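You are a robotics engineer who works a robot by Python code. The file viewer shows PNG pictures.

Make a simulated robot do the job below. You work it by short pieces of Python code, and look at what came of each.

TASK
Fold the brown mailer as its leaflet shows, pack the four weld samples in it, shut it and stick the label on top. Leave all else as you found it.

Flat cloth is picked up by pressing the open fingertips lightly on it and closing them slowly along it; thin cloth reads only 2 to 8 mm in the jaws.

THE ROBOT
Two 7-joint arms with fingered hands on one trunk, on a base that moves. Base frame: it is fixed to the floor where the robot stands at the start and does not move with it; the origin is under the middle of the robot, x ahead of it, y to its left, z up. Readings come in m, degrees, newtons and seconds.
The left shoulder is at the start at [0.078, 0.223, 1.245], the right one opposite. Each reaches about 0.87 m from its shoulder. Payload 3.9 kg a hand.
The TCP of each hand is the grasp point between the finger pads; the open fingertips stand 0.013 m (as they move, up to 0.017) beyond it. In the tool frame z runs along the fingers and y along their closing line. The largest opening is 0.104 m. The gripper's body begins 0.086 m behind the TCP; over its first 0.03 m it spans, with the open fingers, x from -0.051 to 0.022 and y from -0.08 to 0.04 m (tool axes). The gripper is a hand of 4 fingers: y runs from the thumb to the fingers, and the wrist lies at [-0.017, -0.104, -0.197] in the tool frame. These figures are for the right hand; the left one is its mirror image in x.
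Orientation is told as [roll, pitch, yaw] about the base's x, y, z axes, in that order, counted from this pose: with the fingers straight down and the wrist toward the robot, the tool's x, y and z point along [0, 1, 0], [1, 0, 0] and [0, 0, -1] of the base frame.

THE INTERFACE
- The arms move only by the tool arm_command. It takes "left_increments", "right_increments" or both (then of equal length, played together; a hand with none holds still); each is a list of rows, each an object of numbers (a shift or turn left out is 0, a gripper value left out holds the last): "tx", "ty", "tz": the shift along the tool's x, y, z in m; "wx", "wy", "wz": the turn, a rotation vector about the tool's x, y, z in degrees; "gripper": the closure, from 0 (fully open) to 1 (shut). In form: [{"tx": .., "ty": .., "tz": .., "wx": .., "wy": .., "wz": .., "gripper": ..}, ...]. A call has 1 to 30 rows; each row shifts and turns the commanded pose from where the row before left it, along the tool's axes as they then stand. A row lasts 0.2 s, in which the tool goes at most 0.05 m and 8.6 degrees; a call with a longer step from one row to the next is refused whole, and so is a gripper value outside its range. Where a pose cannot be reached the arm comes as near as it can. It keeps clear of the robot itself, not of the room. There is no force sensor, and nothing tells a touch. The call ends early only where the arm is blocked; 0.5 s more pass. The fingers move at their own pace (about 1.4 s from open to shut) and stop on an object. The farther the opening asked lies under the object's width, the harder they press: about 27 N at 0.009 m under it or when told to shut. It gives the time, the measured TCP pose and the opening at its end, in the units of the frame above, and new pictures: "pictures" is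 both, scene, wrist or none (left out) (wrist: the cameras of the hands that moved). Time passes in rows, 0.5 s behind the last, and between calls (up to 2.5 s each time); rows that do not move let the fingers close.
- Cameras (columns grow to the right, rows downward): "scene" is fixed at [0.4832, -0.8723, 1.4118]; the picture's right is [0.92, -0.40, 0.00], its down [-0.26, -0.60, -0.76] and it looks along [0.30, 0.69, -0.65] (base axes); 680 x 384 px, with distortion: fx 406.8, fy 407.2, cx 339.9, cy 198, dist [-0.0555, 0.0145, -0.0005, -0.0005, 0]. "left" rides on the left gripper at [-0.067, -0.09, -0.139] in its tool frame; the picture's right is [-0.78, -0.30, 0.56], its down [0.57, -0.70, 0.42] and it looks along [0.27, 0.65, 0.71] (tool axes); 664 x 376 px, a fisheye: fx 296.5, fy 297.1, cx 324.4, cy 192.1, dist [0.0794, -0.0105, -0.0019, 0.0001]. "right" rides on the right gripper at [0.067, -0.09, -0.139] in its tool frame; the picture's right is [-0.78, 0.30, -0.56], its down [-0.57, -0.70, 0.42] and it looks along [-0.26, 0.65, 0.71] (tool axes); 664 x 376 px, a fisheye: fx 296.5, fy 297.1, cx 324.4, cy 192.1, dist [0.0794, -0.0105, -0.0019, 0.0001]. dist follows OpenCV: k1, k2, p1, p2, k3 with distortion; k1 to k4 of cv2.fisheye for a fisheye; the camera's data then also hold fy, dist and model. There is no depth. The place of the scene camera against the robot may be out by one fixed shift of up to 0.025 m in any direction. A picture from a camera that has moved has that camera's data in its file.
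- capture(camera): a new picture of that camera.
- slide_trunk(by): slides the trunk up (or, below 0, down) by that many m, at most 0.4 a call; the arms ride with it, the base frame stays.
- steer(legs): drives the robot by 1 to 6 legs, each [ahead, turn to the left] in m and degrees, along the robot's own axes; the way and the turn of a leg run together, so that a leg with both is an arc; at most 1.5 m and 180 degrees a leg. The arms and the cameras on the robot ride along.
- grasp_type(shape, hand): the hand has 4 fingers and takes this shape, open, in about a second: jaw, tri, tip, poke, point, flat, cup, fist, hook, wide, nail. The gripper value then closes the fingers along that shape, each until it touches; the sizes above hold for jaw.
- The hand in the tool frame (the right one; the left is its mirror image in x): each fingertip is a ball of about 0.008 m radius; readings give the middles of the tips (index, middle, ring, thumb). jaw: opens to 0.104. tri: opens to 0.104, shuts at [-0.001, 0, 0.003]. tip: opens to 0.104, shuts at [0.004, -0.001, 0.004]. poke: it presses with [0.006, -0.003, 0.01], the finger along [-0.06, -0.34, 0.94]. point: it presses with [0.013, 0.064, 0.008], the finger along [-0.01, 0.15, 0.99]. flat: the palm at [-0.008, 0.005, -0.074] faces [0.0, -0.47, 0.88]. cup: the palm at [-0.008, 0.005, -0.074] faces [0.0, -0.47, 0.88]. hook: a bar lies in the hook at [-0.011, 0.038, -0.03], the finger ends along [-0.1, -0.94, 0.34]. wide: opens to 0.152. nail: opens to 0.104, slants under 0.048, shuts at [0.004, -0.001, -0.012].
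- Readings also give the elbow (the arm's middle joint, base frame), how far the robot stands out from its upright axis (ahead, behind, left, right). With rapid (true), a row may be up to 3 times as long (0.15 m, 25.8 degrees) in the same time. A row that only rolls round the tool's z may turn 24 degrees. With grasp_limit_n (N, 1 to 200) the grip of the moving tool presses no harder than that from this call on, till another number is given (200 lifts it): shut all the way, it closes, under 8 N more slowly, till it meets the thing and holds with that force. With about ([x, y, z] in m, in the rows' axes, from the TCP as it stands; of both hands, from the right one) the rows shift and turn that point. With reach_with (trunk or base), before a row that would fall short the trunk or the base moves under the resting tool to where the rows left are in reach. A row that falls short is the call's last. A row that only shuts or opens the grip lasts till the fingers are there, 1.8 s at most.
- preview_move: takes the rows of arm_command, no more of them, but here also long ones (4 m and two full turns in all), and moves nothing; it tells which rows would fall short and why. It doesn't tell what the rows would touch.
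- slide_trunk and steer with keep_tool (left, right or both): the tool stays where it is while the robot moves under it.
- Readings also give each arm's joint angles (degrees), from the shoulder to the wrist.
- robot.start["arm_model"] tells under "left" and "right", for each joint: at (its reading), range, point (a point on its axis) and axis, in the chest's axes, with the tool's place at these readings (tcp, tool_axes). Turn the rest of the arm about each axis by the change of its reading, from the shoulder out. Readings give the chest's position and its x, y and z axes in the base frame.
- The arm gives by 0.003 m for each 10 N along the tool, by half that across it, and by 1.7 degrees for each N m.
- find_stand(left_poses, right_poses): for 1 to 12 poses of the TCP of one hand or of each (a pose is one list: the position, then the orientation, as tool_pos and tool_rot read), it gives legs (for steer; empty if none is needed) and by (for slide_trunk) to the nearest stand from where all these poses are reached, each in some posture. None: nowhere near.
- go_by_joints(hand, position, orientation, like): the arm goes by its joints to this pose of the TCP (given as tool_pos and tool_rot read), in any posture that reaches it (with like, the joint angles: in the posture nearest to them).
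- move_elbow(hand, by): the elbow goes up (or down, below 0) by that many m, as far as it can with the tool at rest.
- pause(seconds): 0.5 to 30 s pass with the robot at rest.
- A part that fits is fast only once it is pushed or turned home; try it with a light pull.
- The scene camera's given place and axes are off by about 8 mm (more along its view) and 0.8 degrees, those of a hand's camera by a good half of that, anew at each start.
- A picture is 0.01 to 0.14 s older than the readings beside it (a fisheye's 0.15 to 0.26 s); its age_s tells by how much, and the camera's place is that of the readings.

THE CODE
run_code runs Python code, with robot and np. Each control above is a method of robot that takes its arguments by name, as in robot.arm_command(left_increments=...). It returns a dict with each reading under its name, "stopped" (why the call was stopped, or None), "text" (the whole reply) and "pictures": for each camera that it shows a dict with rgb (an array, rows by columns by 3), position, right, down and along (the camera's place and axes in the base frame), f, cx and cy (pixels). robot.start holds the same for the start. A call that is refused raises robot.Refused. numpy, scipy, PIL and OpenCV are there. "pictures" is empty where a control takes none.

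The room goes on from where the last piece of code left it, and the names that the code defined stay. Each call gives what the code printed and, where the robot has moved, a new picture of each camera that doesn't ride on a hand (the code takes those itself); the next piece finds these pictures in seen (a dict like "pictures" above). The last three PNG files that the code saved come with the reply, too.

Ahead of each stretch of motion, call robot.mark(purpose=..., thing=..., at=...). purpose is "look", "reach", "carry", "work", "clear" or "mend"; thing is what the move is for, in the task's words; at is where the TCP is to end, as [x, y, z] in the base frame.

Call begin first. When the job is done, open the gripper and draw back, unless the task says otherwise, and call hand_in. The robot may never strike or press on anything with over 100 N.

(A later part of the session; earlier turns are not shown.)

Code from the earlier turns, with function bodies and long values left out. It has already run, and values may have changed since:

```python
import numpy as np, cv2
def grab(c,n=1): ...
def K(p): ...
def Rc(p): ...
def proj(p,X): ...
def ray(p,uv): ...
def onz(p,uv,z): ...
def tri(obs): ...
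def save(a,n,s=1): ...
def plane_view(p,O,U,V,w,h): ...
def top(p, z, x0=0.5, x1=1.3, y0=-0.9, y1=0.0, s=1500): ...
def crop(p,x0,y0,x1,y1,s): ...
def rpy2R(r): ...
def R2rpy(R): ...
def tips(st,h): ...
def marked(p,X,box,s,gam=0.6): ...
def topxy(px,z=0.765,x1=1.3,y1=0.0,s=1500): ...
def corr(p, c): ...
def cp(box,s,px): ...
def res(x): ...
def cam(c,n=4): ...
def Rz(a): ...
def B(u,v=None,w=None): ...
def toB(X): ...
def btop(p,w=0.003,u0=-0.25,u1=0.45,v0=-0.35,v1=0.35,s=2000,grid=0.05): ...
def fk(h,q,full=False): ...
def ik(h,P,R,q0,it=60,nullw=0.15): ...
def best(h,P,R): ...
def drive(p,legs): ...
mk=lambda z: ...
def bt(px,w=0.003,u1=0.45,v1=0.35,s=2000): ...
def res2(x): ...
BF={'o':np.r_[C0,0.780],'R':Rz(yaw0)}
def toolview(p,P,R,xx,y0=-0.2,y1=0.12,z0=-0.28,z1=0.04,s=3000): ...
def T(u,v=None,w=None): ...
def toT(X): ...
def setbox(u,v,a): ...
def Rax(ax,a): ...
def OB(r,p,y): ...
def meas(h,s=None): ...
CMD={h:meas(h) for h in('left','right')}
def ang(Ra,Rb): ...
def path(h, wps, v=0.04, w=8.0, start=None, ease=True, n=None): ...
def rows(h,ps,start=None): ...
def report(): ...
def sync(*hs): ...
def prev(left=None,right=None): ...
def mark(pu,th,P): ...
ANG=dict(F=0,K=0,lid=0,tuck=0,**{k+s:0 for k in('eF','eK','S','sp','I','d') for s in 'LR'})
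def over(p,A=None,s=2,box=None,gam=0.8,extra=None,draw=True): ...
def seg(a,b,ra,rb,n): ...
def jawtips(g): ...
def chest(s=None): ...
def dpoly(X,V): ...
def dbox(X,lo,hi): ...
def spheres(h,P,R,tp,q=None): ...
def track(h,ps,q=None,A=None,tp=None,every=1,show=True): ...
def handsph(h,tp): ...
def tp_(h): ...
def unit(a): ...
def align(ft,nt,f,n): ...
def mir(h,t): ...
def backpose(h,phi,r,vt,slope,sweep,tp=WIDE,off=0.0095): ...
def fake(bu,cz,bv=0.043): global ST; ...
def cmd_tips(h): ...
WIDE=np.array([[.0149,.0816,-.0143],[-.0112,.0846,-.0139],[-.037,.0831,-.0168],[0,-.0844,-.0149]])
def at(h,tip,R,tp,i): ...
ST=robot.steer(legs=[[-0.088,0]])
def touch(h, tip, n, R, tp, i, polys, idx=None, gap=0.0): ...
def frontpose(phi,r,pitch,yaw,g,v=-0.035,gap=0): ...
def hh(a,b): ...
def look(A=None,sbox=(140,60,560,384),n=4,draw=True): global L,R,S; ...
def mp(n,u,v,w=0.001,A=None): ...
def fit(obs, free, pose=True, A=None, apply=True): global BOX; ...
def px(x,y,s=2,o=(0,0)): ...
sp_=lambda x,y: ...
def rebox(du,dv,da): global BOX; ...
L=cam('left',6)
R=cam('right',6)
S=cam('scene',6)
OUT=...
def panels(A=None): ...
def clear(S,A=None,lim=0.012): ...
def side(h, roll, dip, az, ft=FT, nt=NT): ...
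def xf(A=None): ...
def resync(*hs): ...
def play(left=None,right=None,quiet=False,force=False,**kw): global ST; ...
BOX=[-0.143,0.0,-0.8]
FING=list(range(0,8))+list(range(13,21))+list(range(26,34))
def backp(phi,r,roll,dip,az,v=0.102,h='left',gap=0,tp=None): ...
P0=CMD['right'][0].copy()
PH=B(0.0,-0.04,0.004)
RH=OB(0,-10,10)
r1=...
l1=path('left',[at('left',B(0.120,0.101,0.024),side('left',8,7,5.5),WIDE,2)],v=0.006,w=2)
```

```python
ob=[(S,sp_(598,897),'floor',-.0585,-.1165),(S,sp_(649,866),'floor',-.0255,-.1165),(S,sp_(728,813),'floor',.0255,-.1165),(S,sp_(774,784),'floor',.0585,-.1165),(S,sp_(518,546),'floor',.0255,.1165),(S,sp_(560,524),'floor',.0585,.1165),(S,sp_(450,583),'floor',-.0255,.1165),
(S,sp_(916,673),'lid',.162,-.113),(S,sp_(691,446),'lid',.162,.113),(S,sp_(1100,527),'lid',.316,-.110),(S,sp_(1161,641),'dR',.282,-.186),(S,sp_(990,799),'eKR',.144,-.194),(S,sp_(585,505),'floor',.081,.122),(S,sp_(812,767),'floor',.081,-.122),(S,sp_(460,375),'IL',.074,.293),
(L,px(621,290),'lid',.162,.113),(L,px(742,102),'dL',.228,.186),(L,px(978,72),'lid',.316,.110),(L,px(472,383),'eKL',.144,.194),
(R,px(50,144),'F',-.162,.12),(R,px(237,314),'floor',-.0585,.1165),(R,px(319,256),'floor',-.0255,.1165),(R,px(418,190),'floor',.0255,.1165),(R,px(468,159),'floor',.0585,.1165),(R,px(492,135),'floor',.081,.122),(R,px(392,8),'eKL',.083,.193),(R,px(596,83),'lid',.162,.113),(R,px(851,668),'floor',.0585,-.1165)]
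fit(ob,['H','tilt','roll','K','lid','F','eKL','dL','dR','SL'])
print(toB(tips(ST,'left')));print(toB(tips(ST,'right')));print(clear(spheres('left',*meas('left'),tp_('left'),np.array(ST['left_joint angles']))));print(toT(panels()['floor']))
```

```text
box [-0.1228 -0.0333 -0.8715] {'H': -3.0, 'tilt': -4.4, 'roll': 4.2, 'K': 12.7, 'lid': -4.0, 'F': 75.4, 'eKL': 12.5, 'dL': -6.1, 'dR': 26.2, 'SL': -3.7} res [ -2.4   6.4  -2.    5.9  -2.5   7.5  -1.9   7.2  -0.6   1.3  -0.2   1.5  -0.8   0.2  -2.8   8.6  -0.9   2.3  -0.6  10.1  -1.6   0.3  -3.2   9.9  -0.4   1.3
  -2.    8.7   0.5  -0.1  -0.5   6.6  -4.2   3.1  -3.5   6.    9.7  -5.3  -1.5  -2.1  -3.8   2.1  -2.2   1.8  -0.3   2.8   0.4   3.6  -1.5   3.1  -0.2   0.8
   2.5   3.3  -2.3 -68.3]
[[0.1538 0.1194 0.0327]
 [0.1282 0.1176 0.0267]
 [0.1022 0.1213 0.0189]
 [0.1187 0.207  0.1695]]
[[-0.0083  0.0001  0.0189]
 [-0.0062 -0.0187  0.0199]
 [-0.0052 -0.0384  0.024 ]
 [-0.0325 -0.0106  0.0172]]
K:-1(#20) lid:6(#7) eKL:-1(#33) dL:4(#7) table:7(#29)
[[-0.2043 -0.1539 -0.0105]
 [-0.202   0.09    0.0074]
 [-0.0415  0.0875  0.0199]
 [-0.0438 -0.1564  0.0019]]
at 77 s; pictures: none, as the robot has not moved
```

```python
fit(ob[:-1],['H','tilt','roll','K','lid','F','eKL','dL','dR','SL'])
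print(toB(tips(ST,'left')));print(toB(tips(ST,'right')));print(clear(spheres('left',*meas('left'),tp_('left'),np.array(ST['left_joint angles']))));print(toT(panels()['floor']));look()
```

```text
box [-0.1176 -0.0319  0.316 ] {'H': 0.2, 'tilt': -5.6, 'roll': 1.0, 'K': 11.7, 'lid': -4.1, 'F': 75.9, 'eKL': 16.8, 'dL': -0.3, 'dR': 1.5, 'SL': -1.1} res [ 1.5  1.1  1.7  0.2  0.9  1.   1.3  0.2  0.3  0.4  0.3  0.2  0.4 -0.1 -0.8  0.2 -1.4 -0.1 -0.3  0.3 -0.1 -0.   0.7 -0.5 -0.1 -0.1  1.2  1.3 -0.3  0.1 -0.3
  3.3 -1.3  1.   2.9 -2.2  5.5 -3.5 -1.  -1.3 -0.6  2.1 -0.9  1.  -0.7  0.8 -0.6  0.9 -2.9  0.3 -2.2 -1.9 -0.6 -1. ]
[[0.151  0.1148 0.0327]
 [0.1254 0.1135 0.0267]
 [0.0995 0.1178 0.0189]
 [0.1178 0.2031 0.1695]]
[[-0.0135 -0.0011  0.0189]
 [-0.0117 -0.02    0.0199]
 [-0.0111 -0.0396  0.024 ]
 [-0.0379 -0.0113  0.0172]]
floor:11(#33) K:-2(#33) lid:5(#7) eKL:-1(#33) SL:11(#32) dL:5(#7) table:7(#29)
[[-0.1971 -0.1546 -0.0004]
 [-0.1989  0.09    0.0038]
 [-0.0386  0.0908  0.0195]
 [-0.0369 -0.1537  0.0154]]
at 77 s; pictures: l.png, r.png, s.png
```

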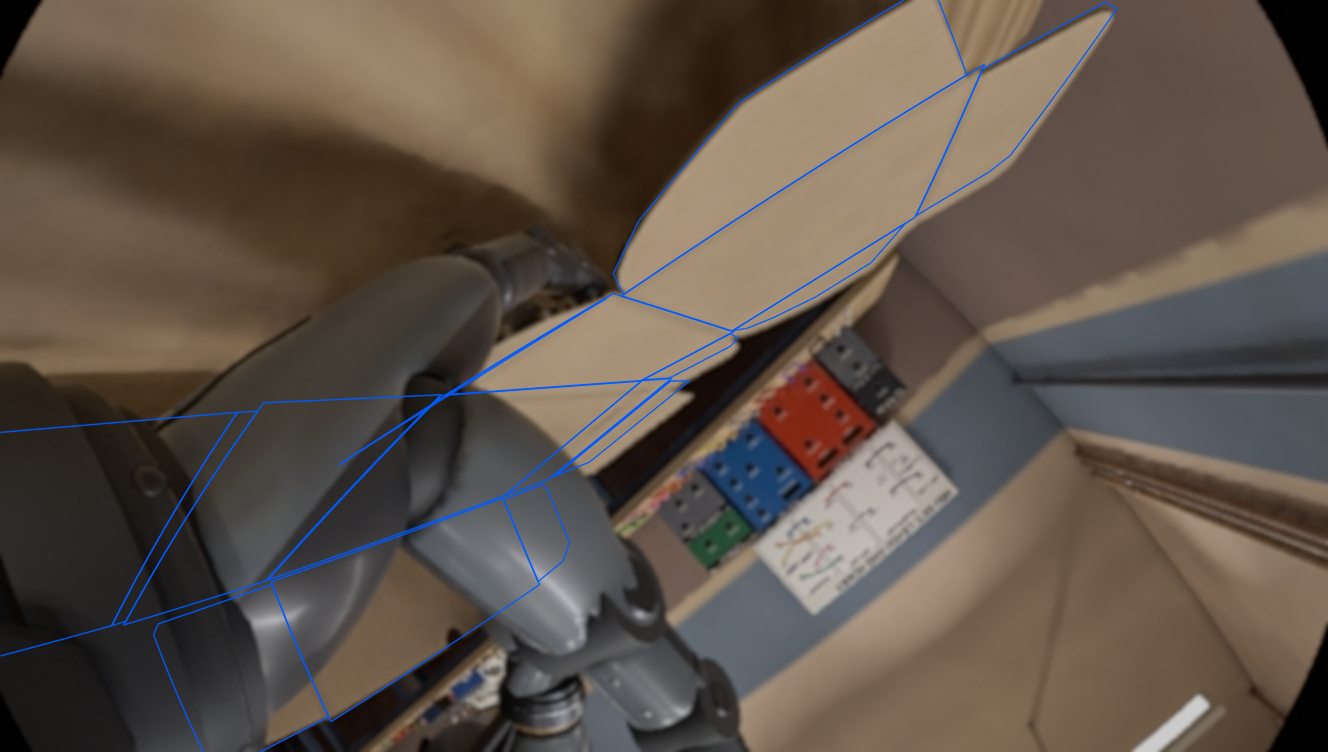

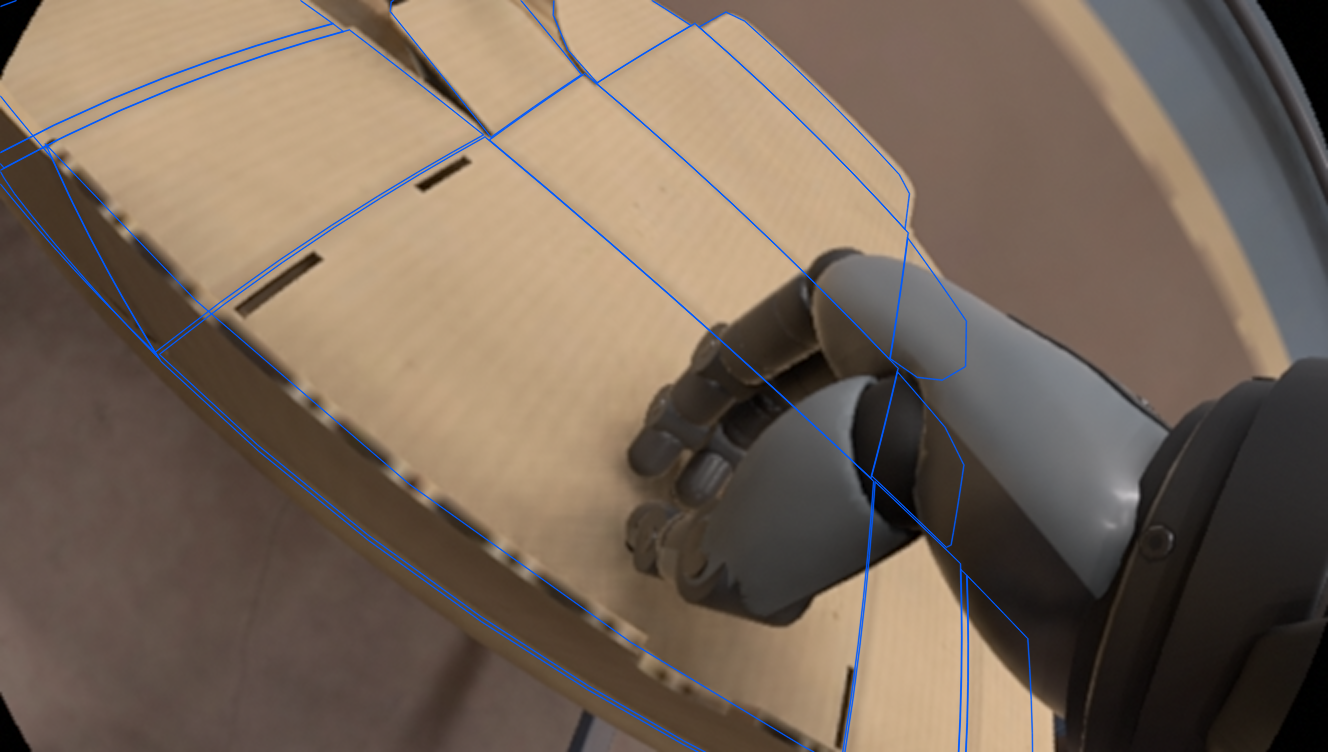

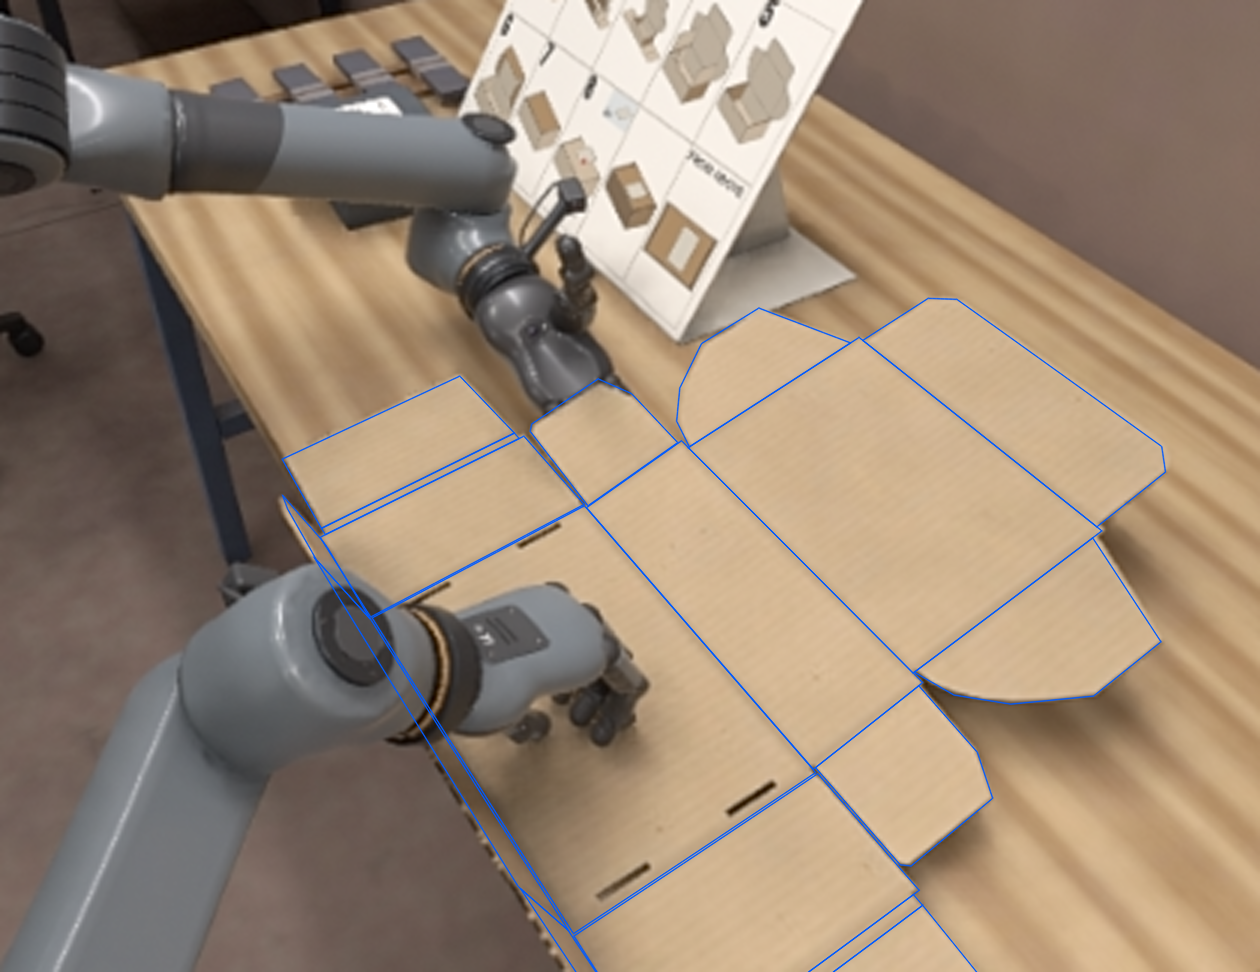

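```python
Anow=dict(ANG);ANG.update(H=0,tilt=0,roll=0,K=0,lid=-2,F=77,SL=0,eKL=8,dL=0,dR=0)
def backp(phi,r,roll,dip,az,v=0.098,h='left',gap=0,tp=None):
    tp=WIDE if tp is None else tp
    ph=np.radians(phi);e=np.array([np.cos(ph),0,np.sin(ph)]);n=BF['R']@np.array([np.sin(ph),0,-np.cos(ph)]);Pn=panels({'K':phi})
    return (*touch(h,B(np.array([.0805,v,.003])+r*e),n,side(h,roll,dip,az),tp,1,[Pn['K'],Pn['lid']],FING,gap),0.)
spec=[(33,.078,14,7,2),(50,.080,38,8,-2),(70,.080,62,11,-6),(90,.078,83,15,-6),(108,.076,102,21,-4),(124,.073,119,29,0),(139,.070,134,37,4)]
ST0=dict(ST)
for dz in(0,-0.08):
    ST=dict(ST0);ST['chest position']=list(np.array(ST0['chest position'])+[0,0,dz]);print('trunk',dz)
    q=np.array(ST['left_joint angles'])
    for sp1 in spec:
        p=backp(*sp1);q=track('left',[p]*3,q,A={'K':sp1[0]},tp=WIDE,every=9,show=False);track('left',[p],q,A={'K':sp1[0]},tp=WIDE)
        if dz:print('     ',sp1,np.round(toB(p[0]+WIDE*[-1,1,1]@p[1].T),3).tolist())
    track('right',[(*CMD['right'],.85)]*2+[(B(-0.04,-0.05,0.11),OB(0,-10,15),.85)]*2,every=1)
ST=ST0
SR=spheres('right',*meas('right'),tp_('right'))
for a in(100,110,120,130):print(a,clear(SR-[0,0,0.006,0],{'K':a,'lid':3},0.02))
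```

```text
trunk 0
0 [0.147 0.131 0.11 ] [ 45.  17. -10.  26. 112. -86.  56.] e0.000 m24 K:-1(#33) lid:8(#20) eKL:-11(#38) dL:5(#12) table:10(#29)
0 [0.107 0.132 0.126] [ 35.  20. -12.  46. 111. -86.  42.] e0.000 m28 K:0(#33) lid:5(#20) eKL:-6(#38) dL:-2(#12)
0 [0.062 0.137 0.126] [ 29.  23. -14.  60. 109. -87.  24.] e0.000 m27 K:0(#33) lid:2(#20) eKL:2(#32) dL:-4(#12)
0 [0.023 0.141 0.111] [ 22.  26. -16.  74. 106. -84.   9.] e0.000 m31 K:0(#33) lid:1(#7) eKL:3(#32) dL:-1(#12)
0 [-0.006  0.144  0.089] [ 16.  30. -18.  86. 101. -78.  -4.] e0.000 m37 K:0(#33) lid:-1(#7) eKL:4(#32) dL:0(#11)
0 [-0.022  0.148  0.067] [ 11.  34. -22.  97.  92. -70. -11.] e0.000 m44 K:1(#20) lid:0(#7) eKL:5(#33) dL:7(#10)
0 [-0.031  0.154  0.048] [  9.  38. -27. 105.  82. -65. -15.] e0.000 m38 K:1(#20) lid:0(#7) eKL:5(#33) dL:11(#19)
0 [-0.031 -0.012  0.004] [ -5.  30. -51. 111. -25. -55.  62.] e0.000 m32 floor:-7(#7) F:6(#42) table:-10(#46)
1 [-0.031 -0.012  0.004] [ -5.  30. -51. 111. -25. -55.  62.] e0.000 m32 floor:-7(#7) F:6(#42) table:-10(#46)
2 [-0.04 -0.05  0.11] [ -4.  47. -43. 134.  -4. -60.  48.] e0.000 m9 
3 [-0.04 -0.05  0.11] [ -4.  47. -43. 134.  -4. -60.  48.] e0.000 m9 
trunk -0.08
0 [0.147 0.131 0.11 ] [ 33.  27. -17.  62. 119. -77.  76.] e0.000 m38 K:-1(#33) lid:8(#20) eKL:-11(#38) dL:5(#12) table:10(#29)
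      (33, 0.078, 14, 7, 2) [[0.18, 0.1, 0.039], [0.155, 0.098, 0.031], [0.13, 0.101, 0.024], [0.132, 0.188, 0.173]]
0 [0.107 0.132 0.126] [ 30.  26. -13.  69. 114. -82.  57.] e0.000 m33 K:0(#33) lid:5(#20) eKL:-6(#38) dL:-2(#12)
      (50, 0.08, 38, 8, -2) [[0.162, 0.097, 0.073], [0.143, 0.098, 0.055], [0.123, 0.104, 0.039], [0.075, 0.191, 0.179]]
0 [0.062 0.137 0.126] [ 27.  28. -13.  77. 112. -85.  38.] e0.000 m30 K:0(#33) lid:2(#20) eKL:2(#32) dL:-4(#12)
      (70, 0.08, 62, 11, -6) [[0.129, 0.094, 0.098], [0.119, 0.098, 0.074], [0.108, 0.107, 0.052], [0.019, 0.2, 0.164]]
0 [0.023 0.141 0.111] [ 21.  31. -13.  88. 109. -83.  21.] e0.000 m32 K:0(#33) lid:1(#7) eKL:3(#32) dL:-1(#12)
      (90, 0.078, 83, 15, -6) [[0.092, 0.093, 0.107], [0.091, 0.098, 0.081], [0.09, 0.108, 0.057], [-0.026, 0.207, 0.135]]
0 [-0.006  0.144  0.089] [ 16.  35. -15.  99. 103. -78.   8.] e0.000 m37 K:0(#33) lid:-1(#7) eKL:4(#32) dL:0(#11)
      (108, 0.076, 102, 21, -4) [[0.059, 0.092, 0.103], [0.067, 0.098, 0.078], [0.073, 0.11, 0.056], [-0.056, 0.213, 0.102]]
0 [-0.022  0.148  0.067] [ 12.  40. -19. 109.  95. -72.  -0.] e0.000 m35 K:1(#20) lid:0(#7) eKL:5(#33) dL:7(#10)
      (124, 0.073, 119, 29, 0) [[0.034, 0.089, 0.09], [0.049, 0.098, 0.07], [0.062, 0.112, 0.052], [-0.071, 0.218, 0.075]]
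0 [-0.031  0.154  0.048] [ 11.  44. -23. 116.  85. -67.  -5.] e0.000 m28 K:1(#20) lid:0(#7) eKL:5(#33) dL:11(#19)
      (139, 0.07, 134, 37, 4) [[0.016, 0.088, 0.072], [0.035, 0.098, 0.057], [0.052, 0.113, 0.045], [-0.076, 0.226, 0.055]]
0 [-0.031 -0.012  0.004] [ -3.  32. -49. 125. -19. -68.  55.] e0.000 m19 floor:-7(#7) F:6(#42) table:-10(#46)
1 [-0.031 -0.012  0.004] [ -3.  32. -49. 125. -19. -68.  55.] e0.000 m19 floor:-7(#7) F:6(#42) table:-10(#46)
2 [-0.04 -0.05  0.11] [ -1.  43. -36. 143.   4. -74.  40.] e0.014 m1 
3 [-0.04 -0.05  0.11] [ -2.  42. -36. 143.   4. -75.  40.] e0.013 m1 
100 floor:1(#46) F:12(#42) table:3(#46)
110 floor:1(#46) F:12(#42) table:3(#46)
120 floor:1(#46) F:12(#42) lid:17(#25) table:3(#46)
130 floor:1(#46) F:12(#42) K:17(#29) lid:-6(#25) tuck:10(#49) table:3(#46)
at 77 s; pictures: none, as the robot has not moved
```

```python
spec=[(33,.070,14,9,9,.098),(50,.077,37,9,2,.095),(70,.079,61,11,-5,.094),(90,.078,83,15,-6,.094)]
l1=path('left',[backp(*s_) for s_ in spec],v=0.012,w=6)
track('left',l1,tp=WIDE,every=2,A=[{'K':float(np.interp(i,[0,3,len(l1)-1],[15,33,90]))} for i in range(len(l1))]);prev(l1)
mark('work','brown mailer (fold the back wall up)',l1[-1][0])
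play(l1);print(toB(tips(ST,'left')),toB(tips(ST,'right')));look({'K':88})
```

```text
0 [0.132 0.139 0.107] [ 36.  24. -23.  43. 124. -79.  65.] e0.000 m35 K:-1(#19) lid:2(#7) eKL:-9(#16) dL:-1(#5) table:8(#29)
2 [0.137 0.126 0.107] [ 30.  23. -18.  53. 117. -72.  63.] e0.000 m43 K:-4(#31) lid:3(#6) eKL:-13(#25) dL:-1(#2) table:7(#29)
4 [0.122 0.125 0.117] [ 30.  21. -15.  54. 113. -76.  55.] e0.000 m38 K:-2(#33) lid:3(#20) eKL:-12(#38) dL:-3(#1)
6 [0.103 0.125 0.125] [ 29.  21. -13.  57. 110. -80.  47.] e0.000 m35 K:-4(#33) lid:1(#20) eKL:-14(#38) dL:-8(#1)
8 [0.086 0.127 0.126] [ 29.  21. -12.  58. 109. -83.  37.] e0.000 m31 K:-2(#33) lid:3(#20) eKL:-8(#38) dL:-8(#12)
10 [0.067 0.131 0.126] [ 28.  22. -12.  61. 108. -86.  28.] e0.000 m29 K:-2(#33) lid:1(#20) eKL:-2(#38) dL:-8(#12)
12 [0.048 0.134 0.123] [ 26.  23. -13.  67. 106. -86.  20.] e0.000 m29 K:-1(#33) lid:0(#7) eKL:3(#38) dL:-6(#12)
14 [0.028 0.136 0.114] [ 23.  25. -15.  73. 105. -84.  12.] e0.000 m30 K:-2(#33) lid:-2(#7) eKL:3(#32) dL:-6(#12)
15 [0.023 0.137 0.111] [ 22.  25. -15.  74. 105. -84.   9.] e0.000 m31 K:0(#33) lid:1(#7) eKL:4(#32) dL:-2(#11)
16 rows: every row is in reach
left fingertips at the last pose, as now bent (base frame): [[0.732, -0.364, 0.886], [0.731, -0.359, 0.861], [0.731, -0.349, 0.835], [0.596, -0.272, 0.915]]
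left B [0.022  0.1375 0.1111] err mm [-1.   0.4 -0.4] deg 0.4 w 0.1515 q [24.1, 32.7, -24.4, 75.1, 115.1, -77.1, 7.2]
right B [-0.0274 -0.0085  0.0186] err mm [ 3.8  4.  14.6] deg 0.8 w 0.0183 q [-4.2, 30.8, -50.8, 113.7, -23.7, -56.9, 60.3]
[[ 0.0924  0.0895  0.106 ]
 [ 0.0902  0.0947  0.0813]
 [ 0.0894  0.1049  0.0574]
 [-0.0268  0.2032  0.1353]] [[-0.0116  0.0006  0.0168]
 [-0.0098 -0.0183  0.0176]
 [-0.0092 -0.038   0.0217]
 [-0.0434 -0.01    0.0123]]
at 80 s; pictures: scene, l.png, r.png, s.png
```

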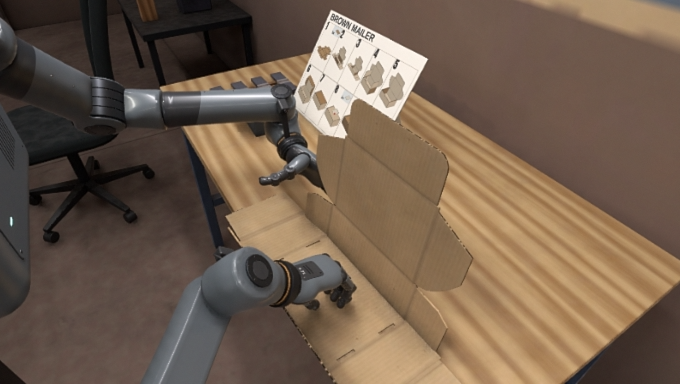

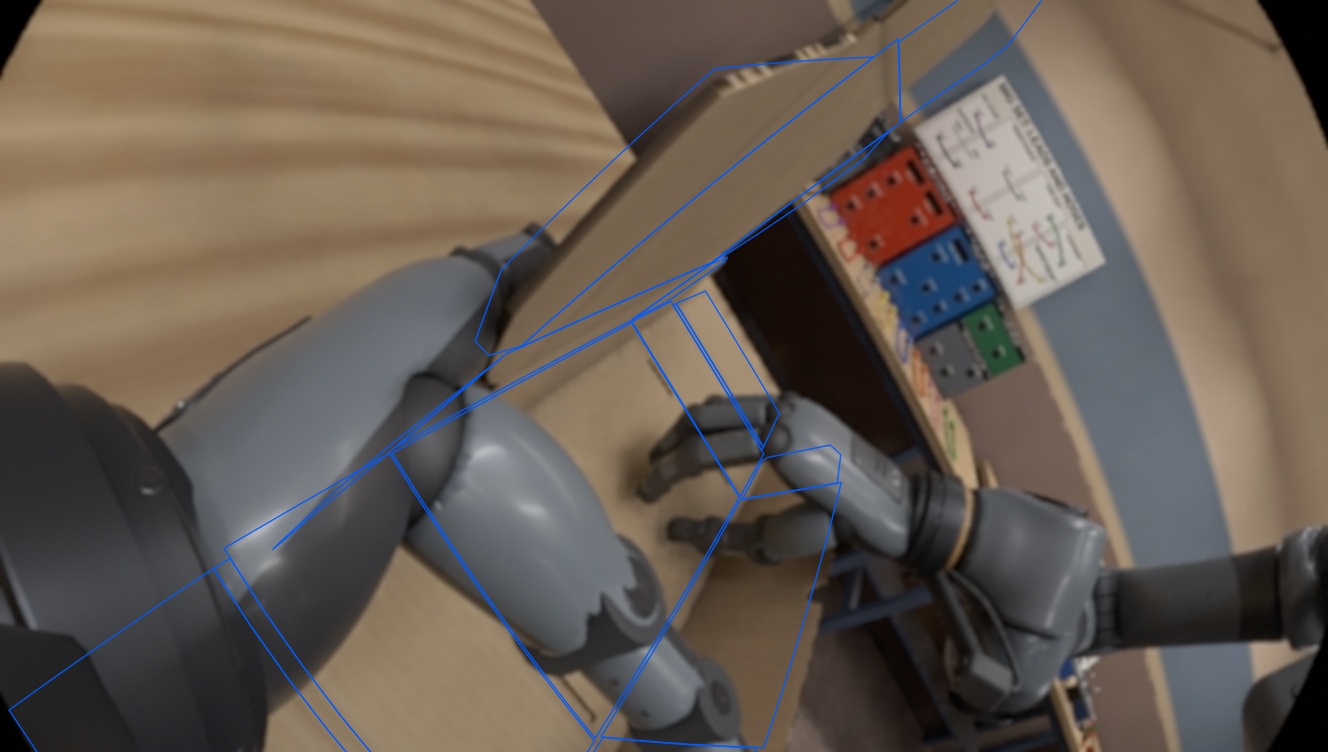

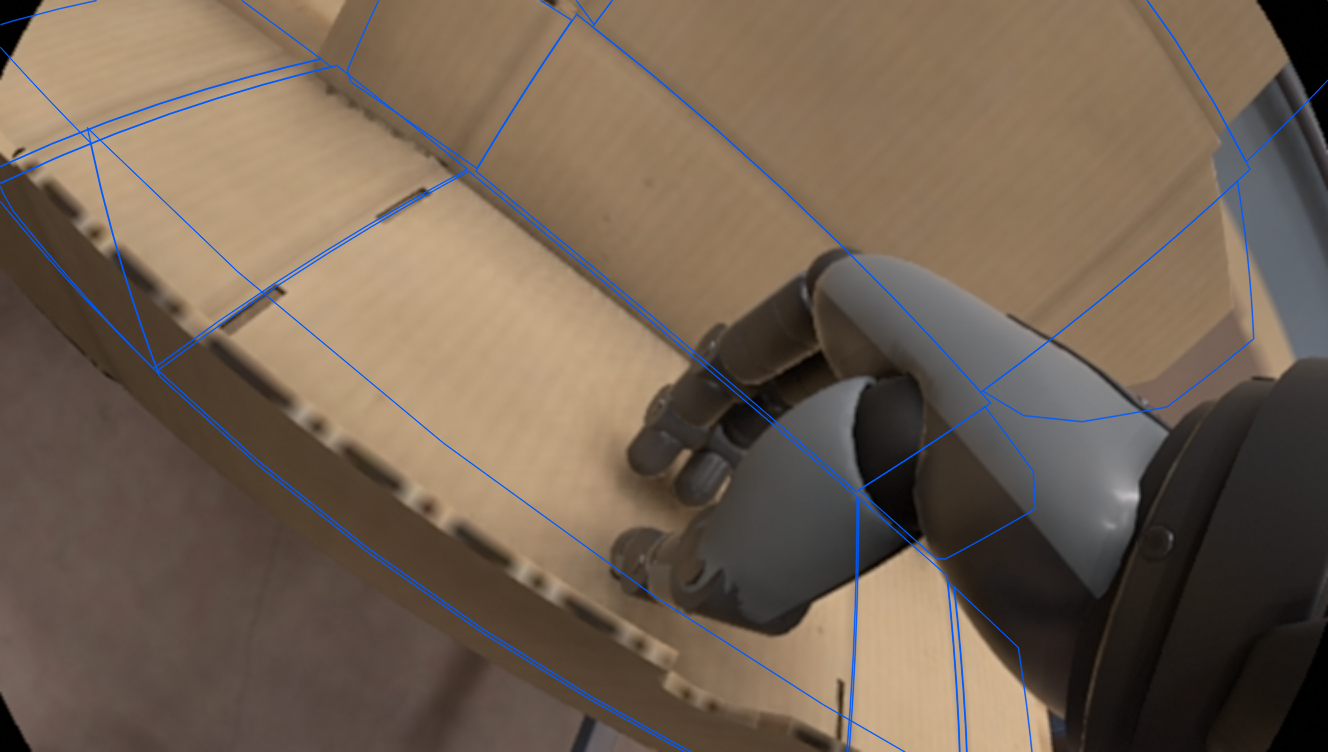

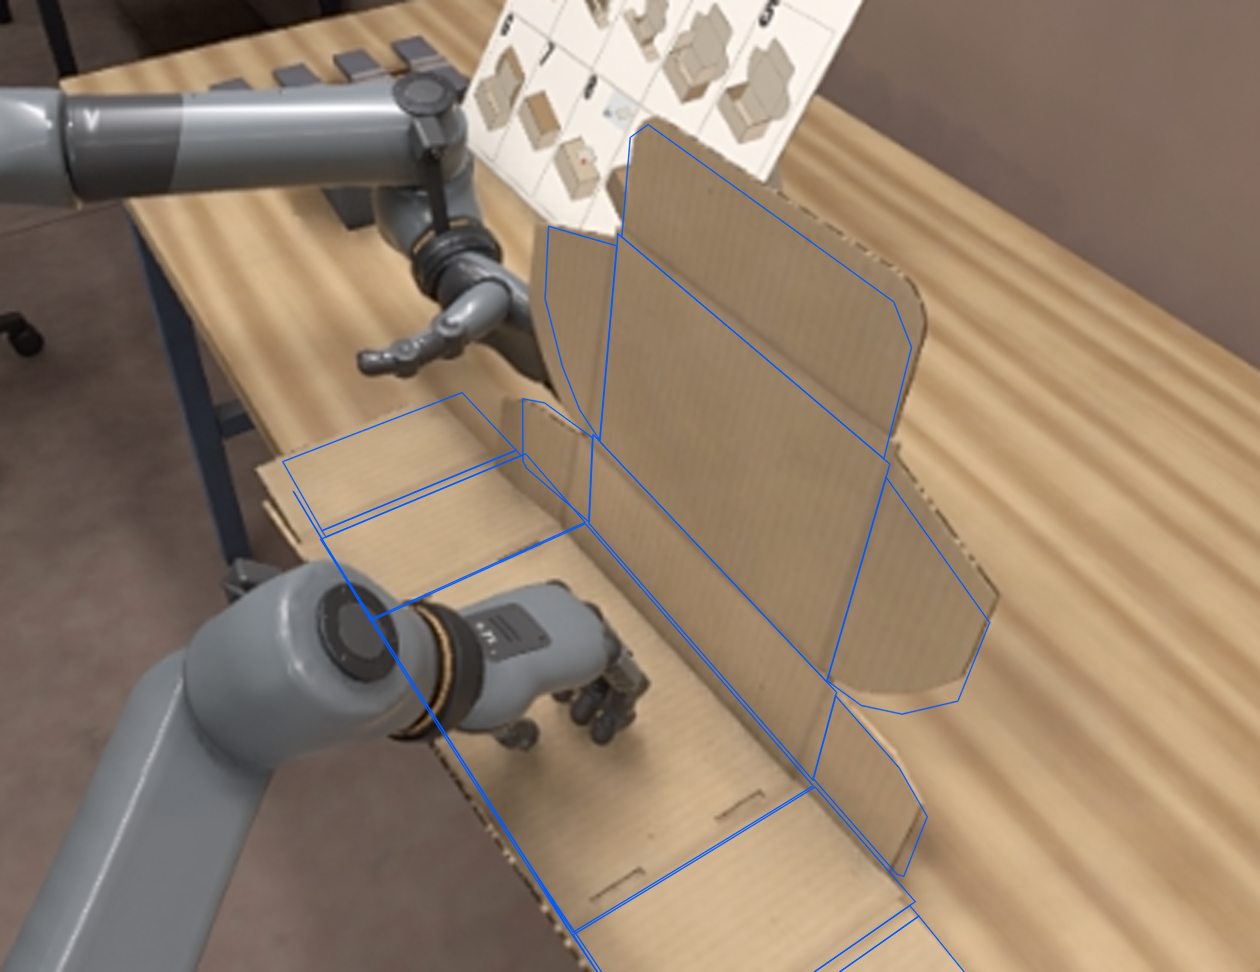

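```python
ANG['K']=88
look()
print(BOX, ANG)
```

```text
[np.float64(-0.11761954907361595), np.float64(-0.031909041884583246), np.float64(0.3160175319893763)] {'F': 77, 'K': 88, 'lid': -2, 'tuck': 1, 'eFL': 1.0, 'eFR': 1.0, 'eKL': 8, 'eKR': 0, 'SL': 0, 'SR': 0, 'spL': 0, 'spR': 0, 'IL': 0, 'IR': 0, 'dL': 0, 'dR': 0, 'tilt': 0, 'H': 0, 'roll': 0}
at 80 s; pictures: l.png, r.png, s.png
```

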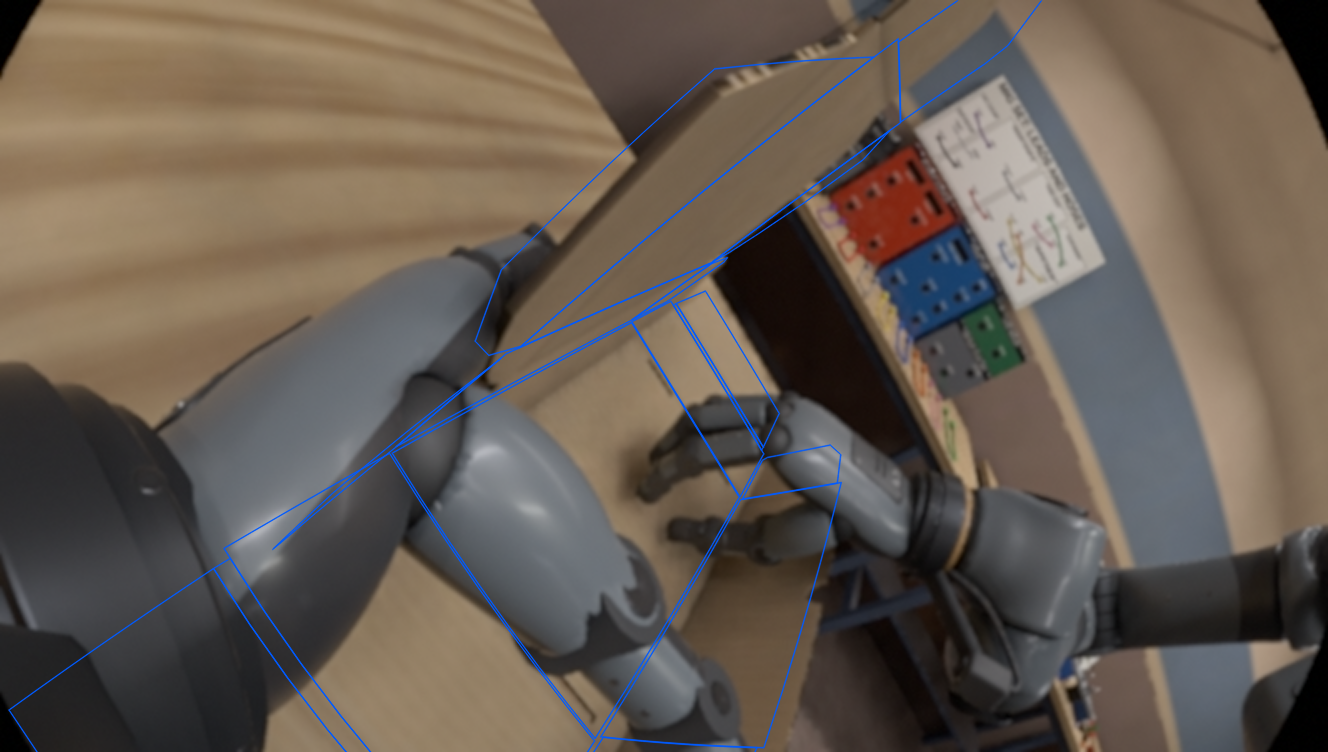

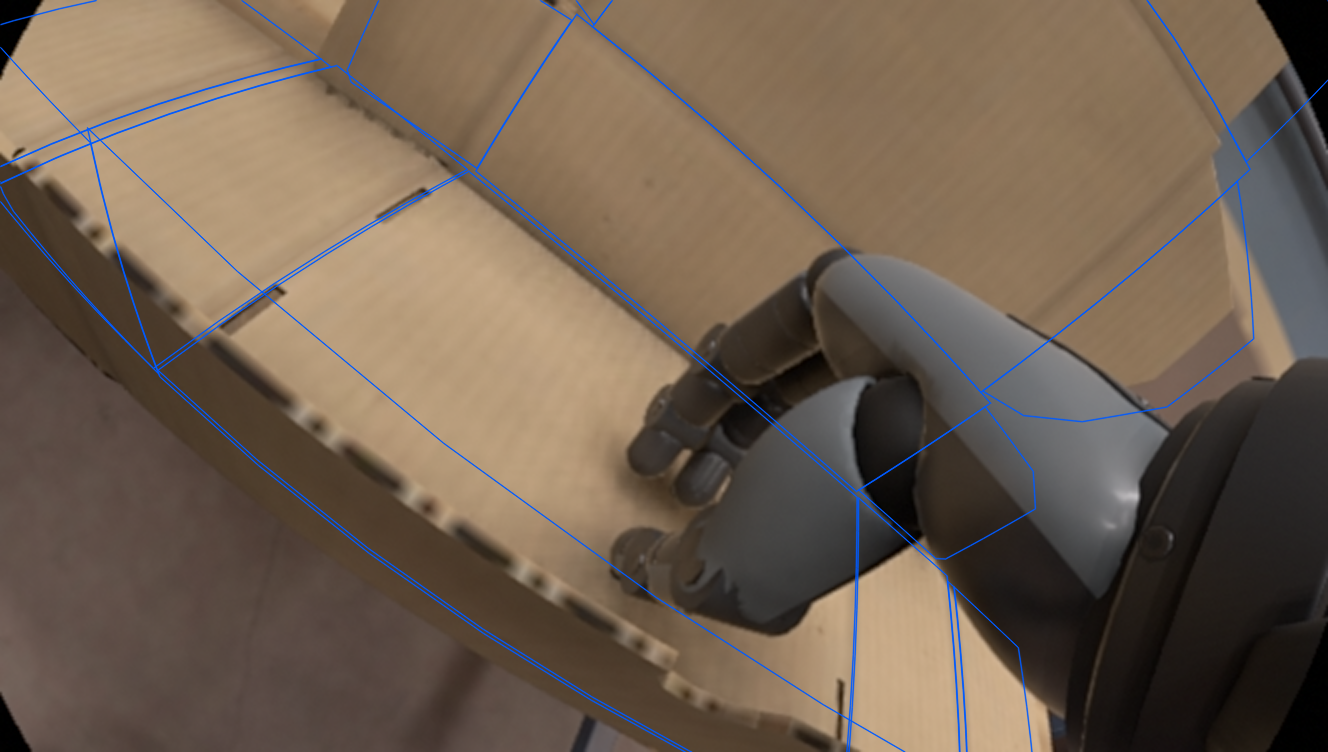

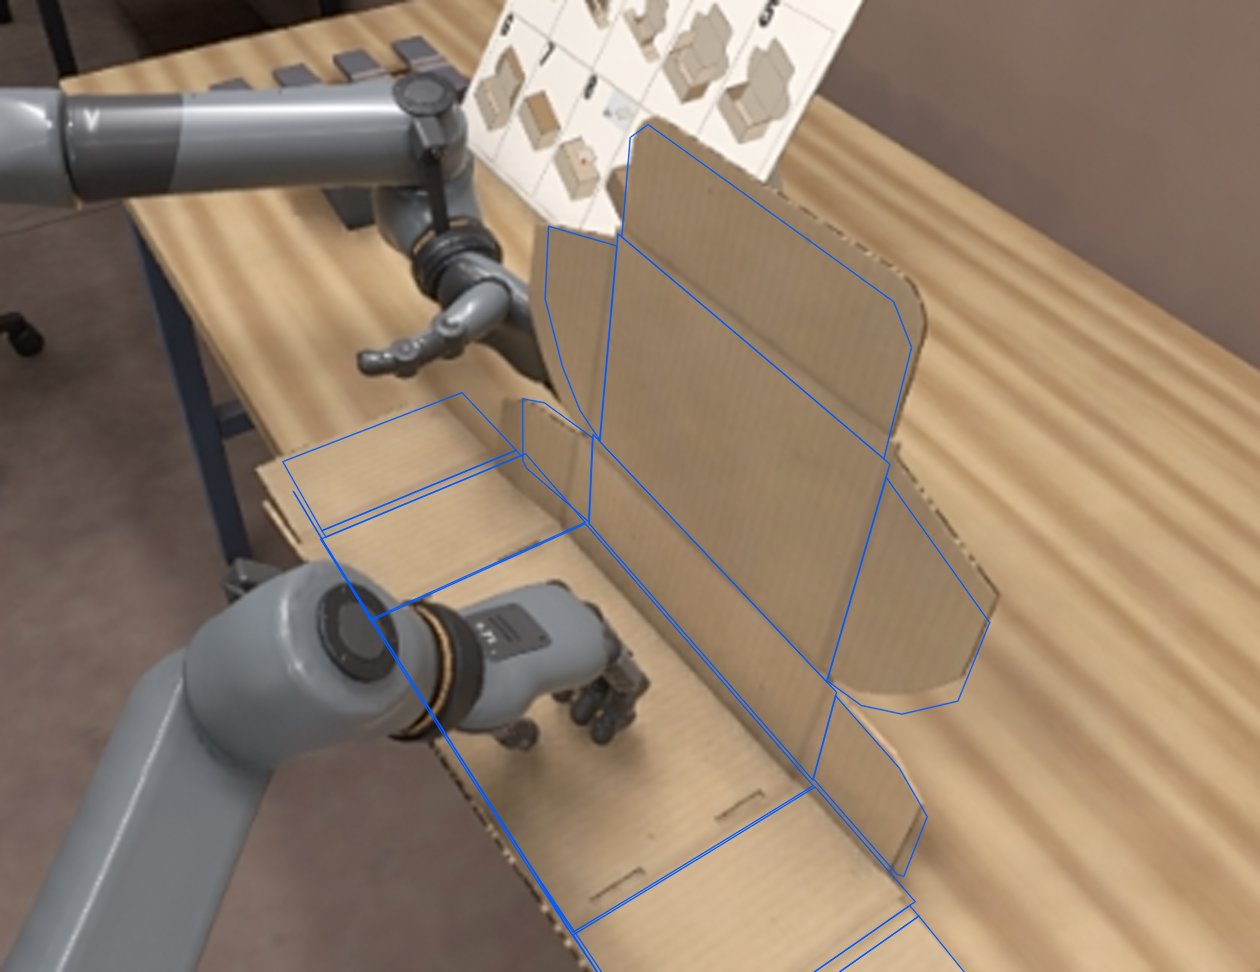

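```python
obs=[(S,sp_(591,901),'floor',-.0585,-.1167),(S,sp_(643,871),'floor',-.0255,-.1167),(S,sp_(716,820),'floor',.0255,-.1167),(S,sp_(762,792),'floor',.0585,-.1167),
(S,sp_(499,561),'floor',.0255,.1167),(S,sp_(539,542),'floor',.0585,.1167),
(R,px(281,288),'floor',-.0255,.1167),(R,px(377,217),'floor',.0255,.1167),(R,px(427,191),'floor',.0585,.1167),
(L,px(649,357),'floor',.0585,-.1167),(L,px(672,395),'floor',.0255,-.1167),(L,px(594,720),'floor',-.0585,.1167),
(S,sp_(893,447),'lid',.316,-.112),(S,sp_(620,236),'lid',.316,.112),(S,sp_(831,682),'lid',.162,-.112),(S,sp_(594,437),'lid',.162,.112),(R,px(18,152),'F',-.162,.119)]
fit(obs,['K','lid','F'])
look()
print(OUT)
print(tips(ST,'right')); print([toB(t) for t in tips(ST,'right')]); print([toB(t) for t in tips(ST,'left')])
```

```text
box [-0.1263 -0.0279  1.5746] {'K': 79.6, 'lid': 4.7, 'F': 76.9} res [-0.4  0.6 -0.6 -0.1  0.   1.1  0.   0.7  1.1  0.2  1.6 -0.1 -1.4  1.6  0.4  3.7  0.1  1.3 -1.9  0.  -1.7 -0.5 -4.3 -1.2  0.5  1.1 -0.7 -2.6 -1.8 -3.8  0.1
 -0.  -0.3 -0.4]
{'floor': [(-0.0805, -0.1223), (-0.0805, 0.1223), (0.0805, 0.1223), (0.0805, -0.1223)], 'F': [(-0.0805, -0.12), (-0.0805, 0.12), (-0.162, 0.12), (-0.162, -0.12)], 'K': [(0.0805, -0.12), (0.0805, 0.12), (0.162, 0.12), (0.162, -0.12)], 'lid': [(0.162, -0.112), (0.162, 0.112), (0.316, 0.112), (0.316, -0.112)], 'tuck': [(0.316, -0.108), (0.316, 0.108), (0.378, 0.107), (0.392, 0.092), (0.392, -0.092), (0.378, -0.107)], 'eFL': [(-0.082, 0.12), (-0.082, 0.19), (-0.086, 0.194), (-0.144, 0.194), (-0.156, 0.17), (-0.159, 0.12)], 'eKL': [(0.082, 0.12), (0.082, 0.19), (0.086, 0.194), (0.144, 0.194), (0.156, 0.17), (0.159, 0.12)], 'SL': [(-0.081, 0.1235), (0.081, 0.1235), (0.081, 0.206), (-0.081, 0.206)], 'spL': [(-0.077, 0.206), (0.077, 0.206), (0.077, 0.213), (-0.077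, 0.213)], 'IL': [(-0.077, 0.213), (0.077, 0.213), (0.074, 0.293), (-0.074, 0.293)], 'dL': [(0.163, 0.112), (0.17, 0.137), (0.19, 0.161), (0.228, 0.186), (0.282, 0.186), (0.308, 0.112)], 'eFR': [(-0.082, -0.12), (-0.082, -0.19), (-0.086, -0.194), (-0.144, -0.194), (-0.156, -0.17), (-0.159, -0.12)], 'eKR': [(0.082, -0.12), (0.082, -0.19), (0.086, -0.194), (0.144, -0.194), (0.156, -0.17), (0.159, -0.12)], 'SR': [(-0.081, -0.1235), (0.081, -0.1235), (0.081, -0.206), (-0.081, -0.206)], 'spR': [(-0.077, -0.206), (0.077, -0.206), (0.077, -0.213), (-0.077, -0.213)], 'IR': [(-0.077, -0.213), (0.077, -0.213), (0.074, -0.293), (-0.074, -0.293)], 'dR': [(0.163, -0.112), (0.17, -0.137), (0.19, -0.161), (0.228, -0.186), (0.282, -0.186), (0.308, -0.112)]}
[[ 0.6448 -0.4685  0.7968]
 [ 0.6497 -0.4869  0.7976]
 [ 0.6537 -0.5062  0.8017]
 [ 0.6152 -0.4844  0.7923]]
[array([-0.003 , -0.0034,  0.0168]), array([-0.0017, -0.0223,  0.0176]), array([-0.0015, -0.042 ,  0.0217]), array([-0.0351, -0.0133,  0.0123])]
[array([0.1029, 0.0832, 0.106 ]), array([0.1008, 0.0884, 0.0813]), array([0.1002, 0.0987, 0.0574]), array([-0.0138,  0.1995,  0.1353])]
at 80 s; pictures: l.png, r.png, s.png
```

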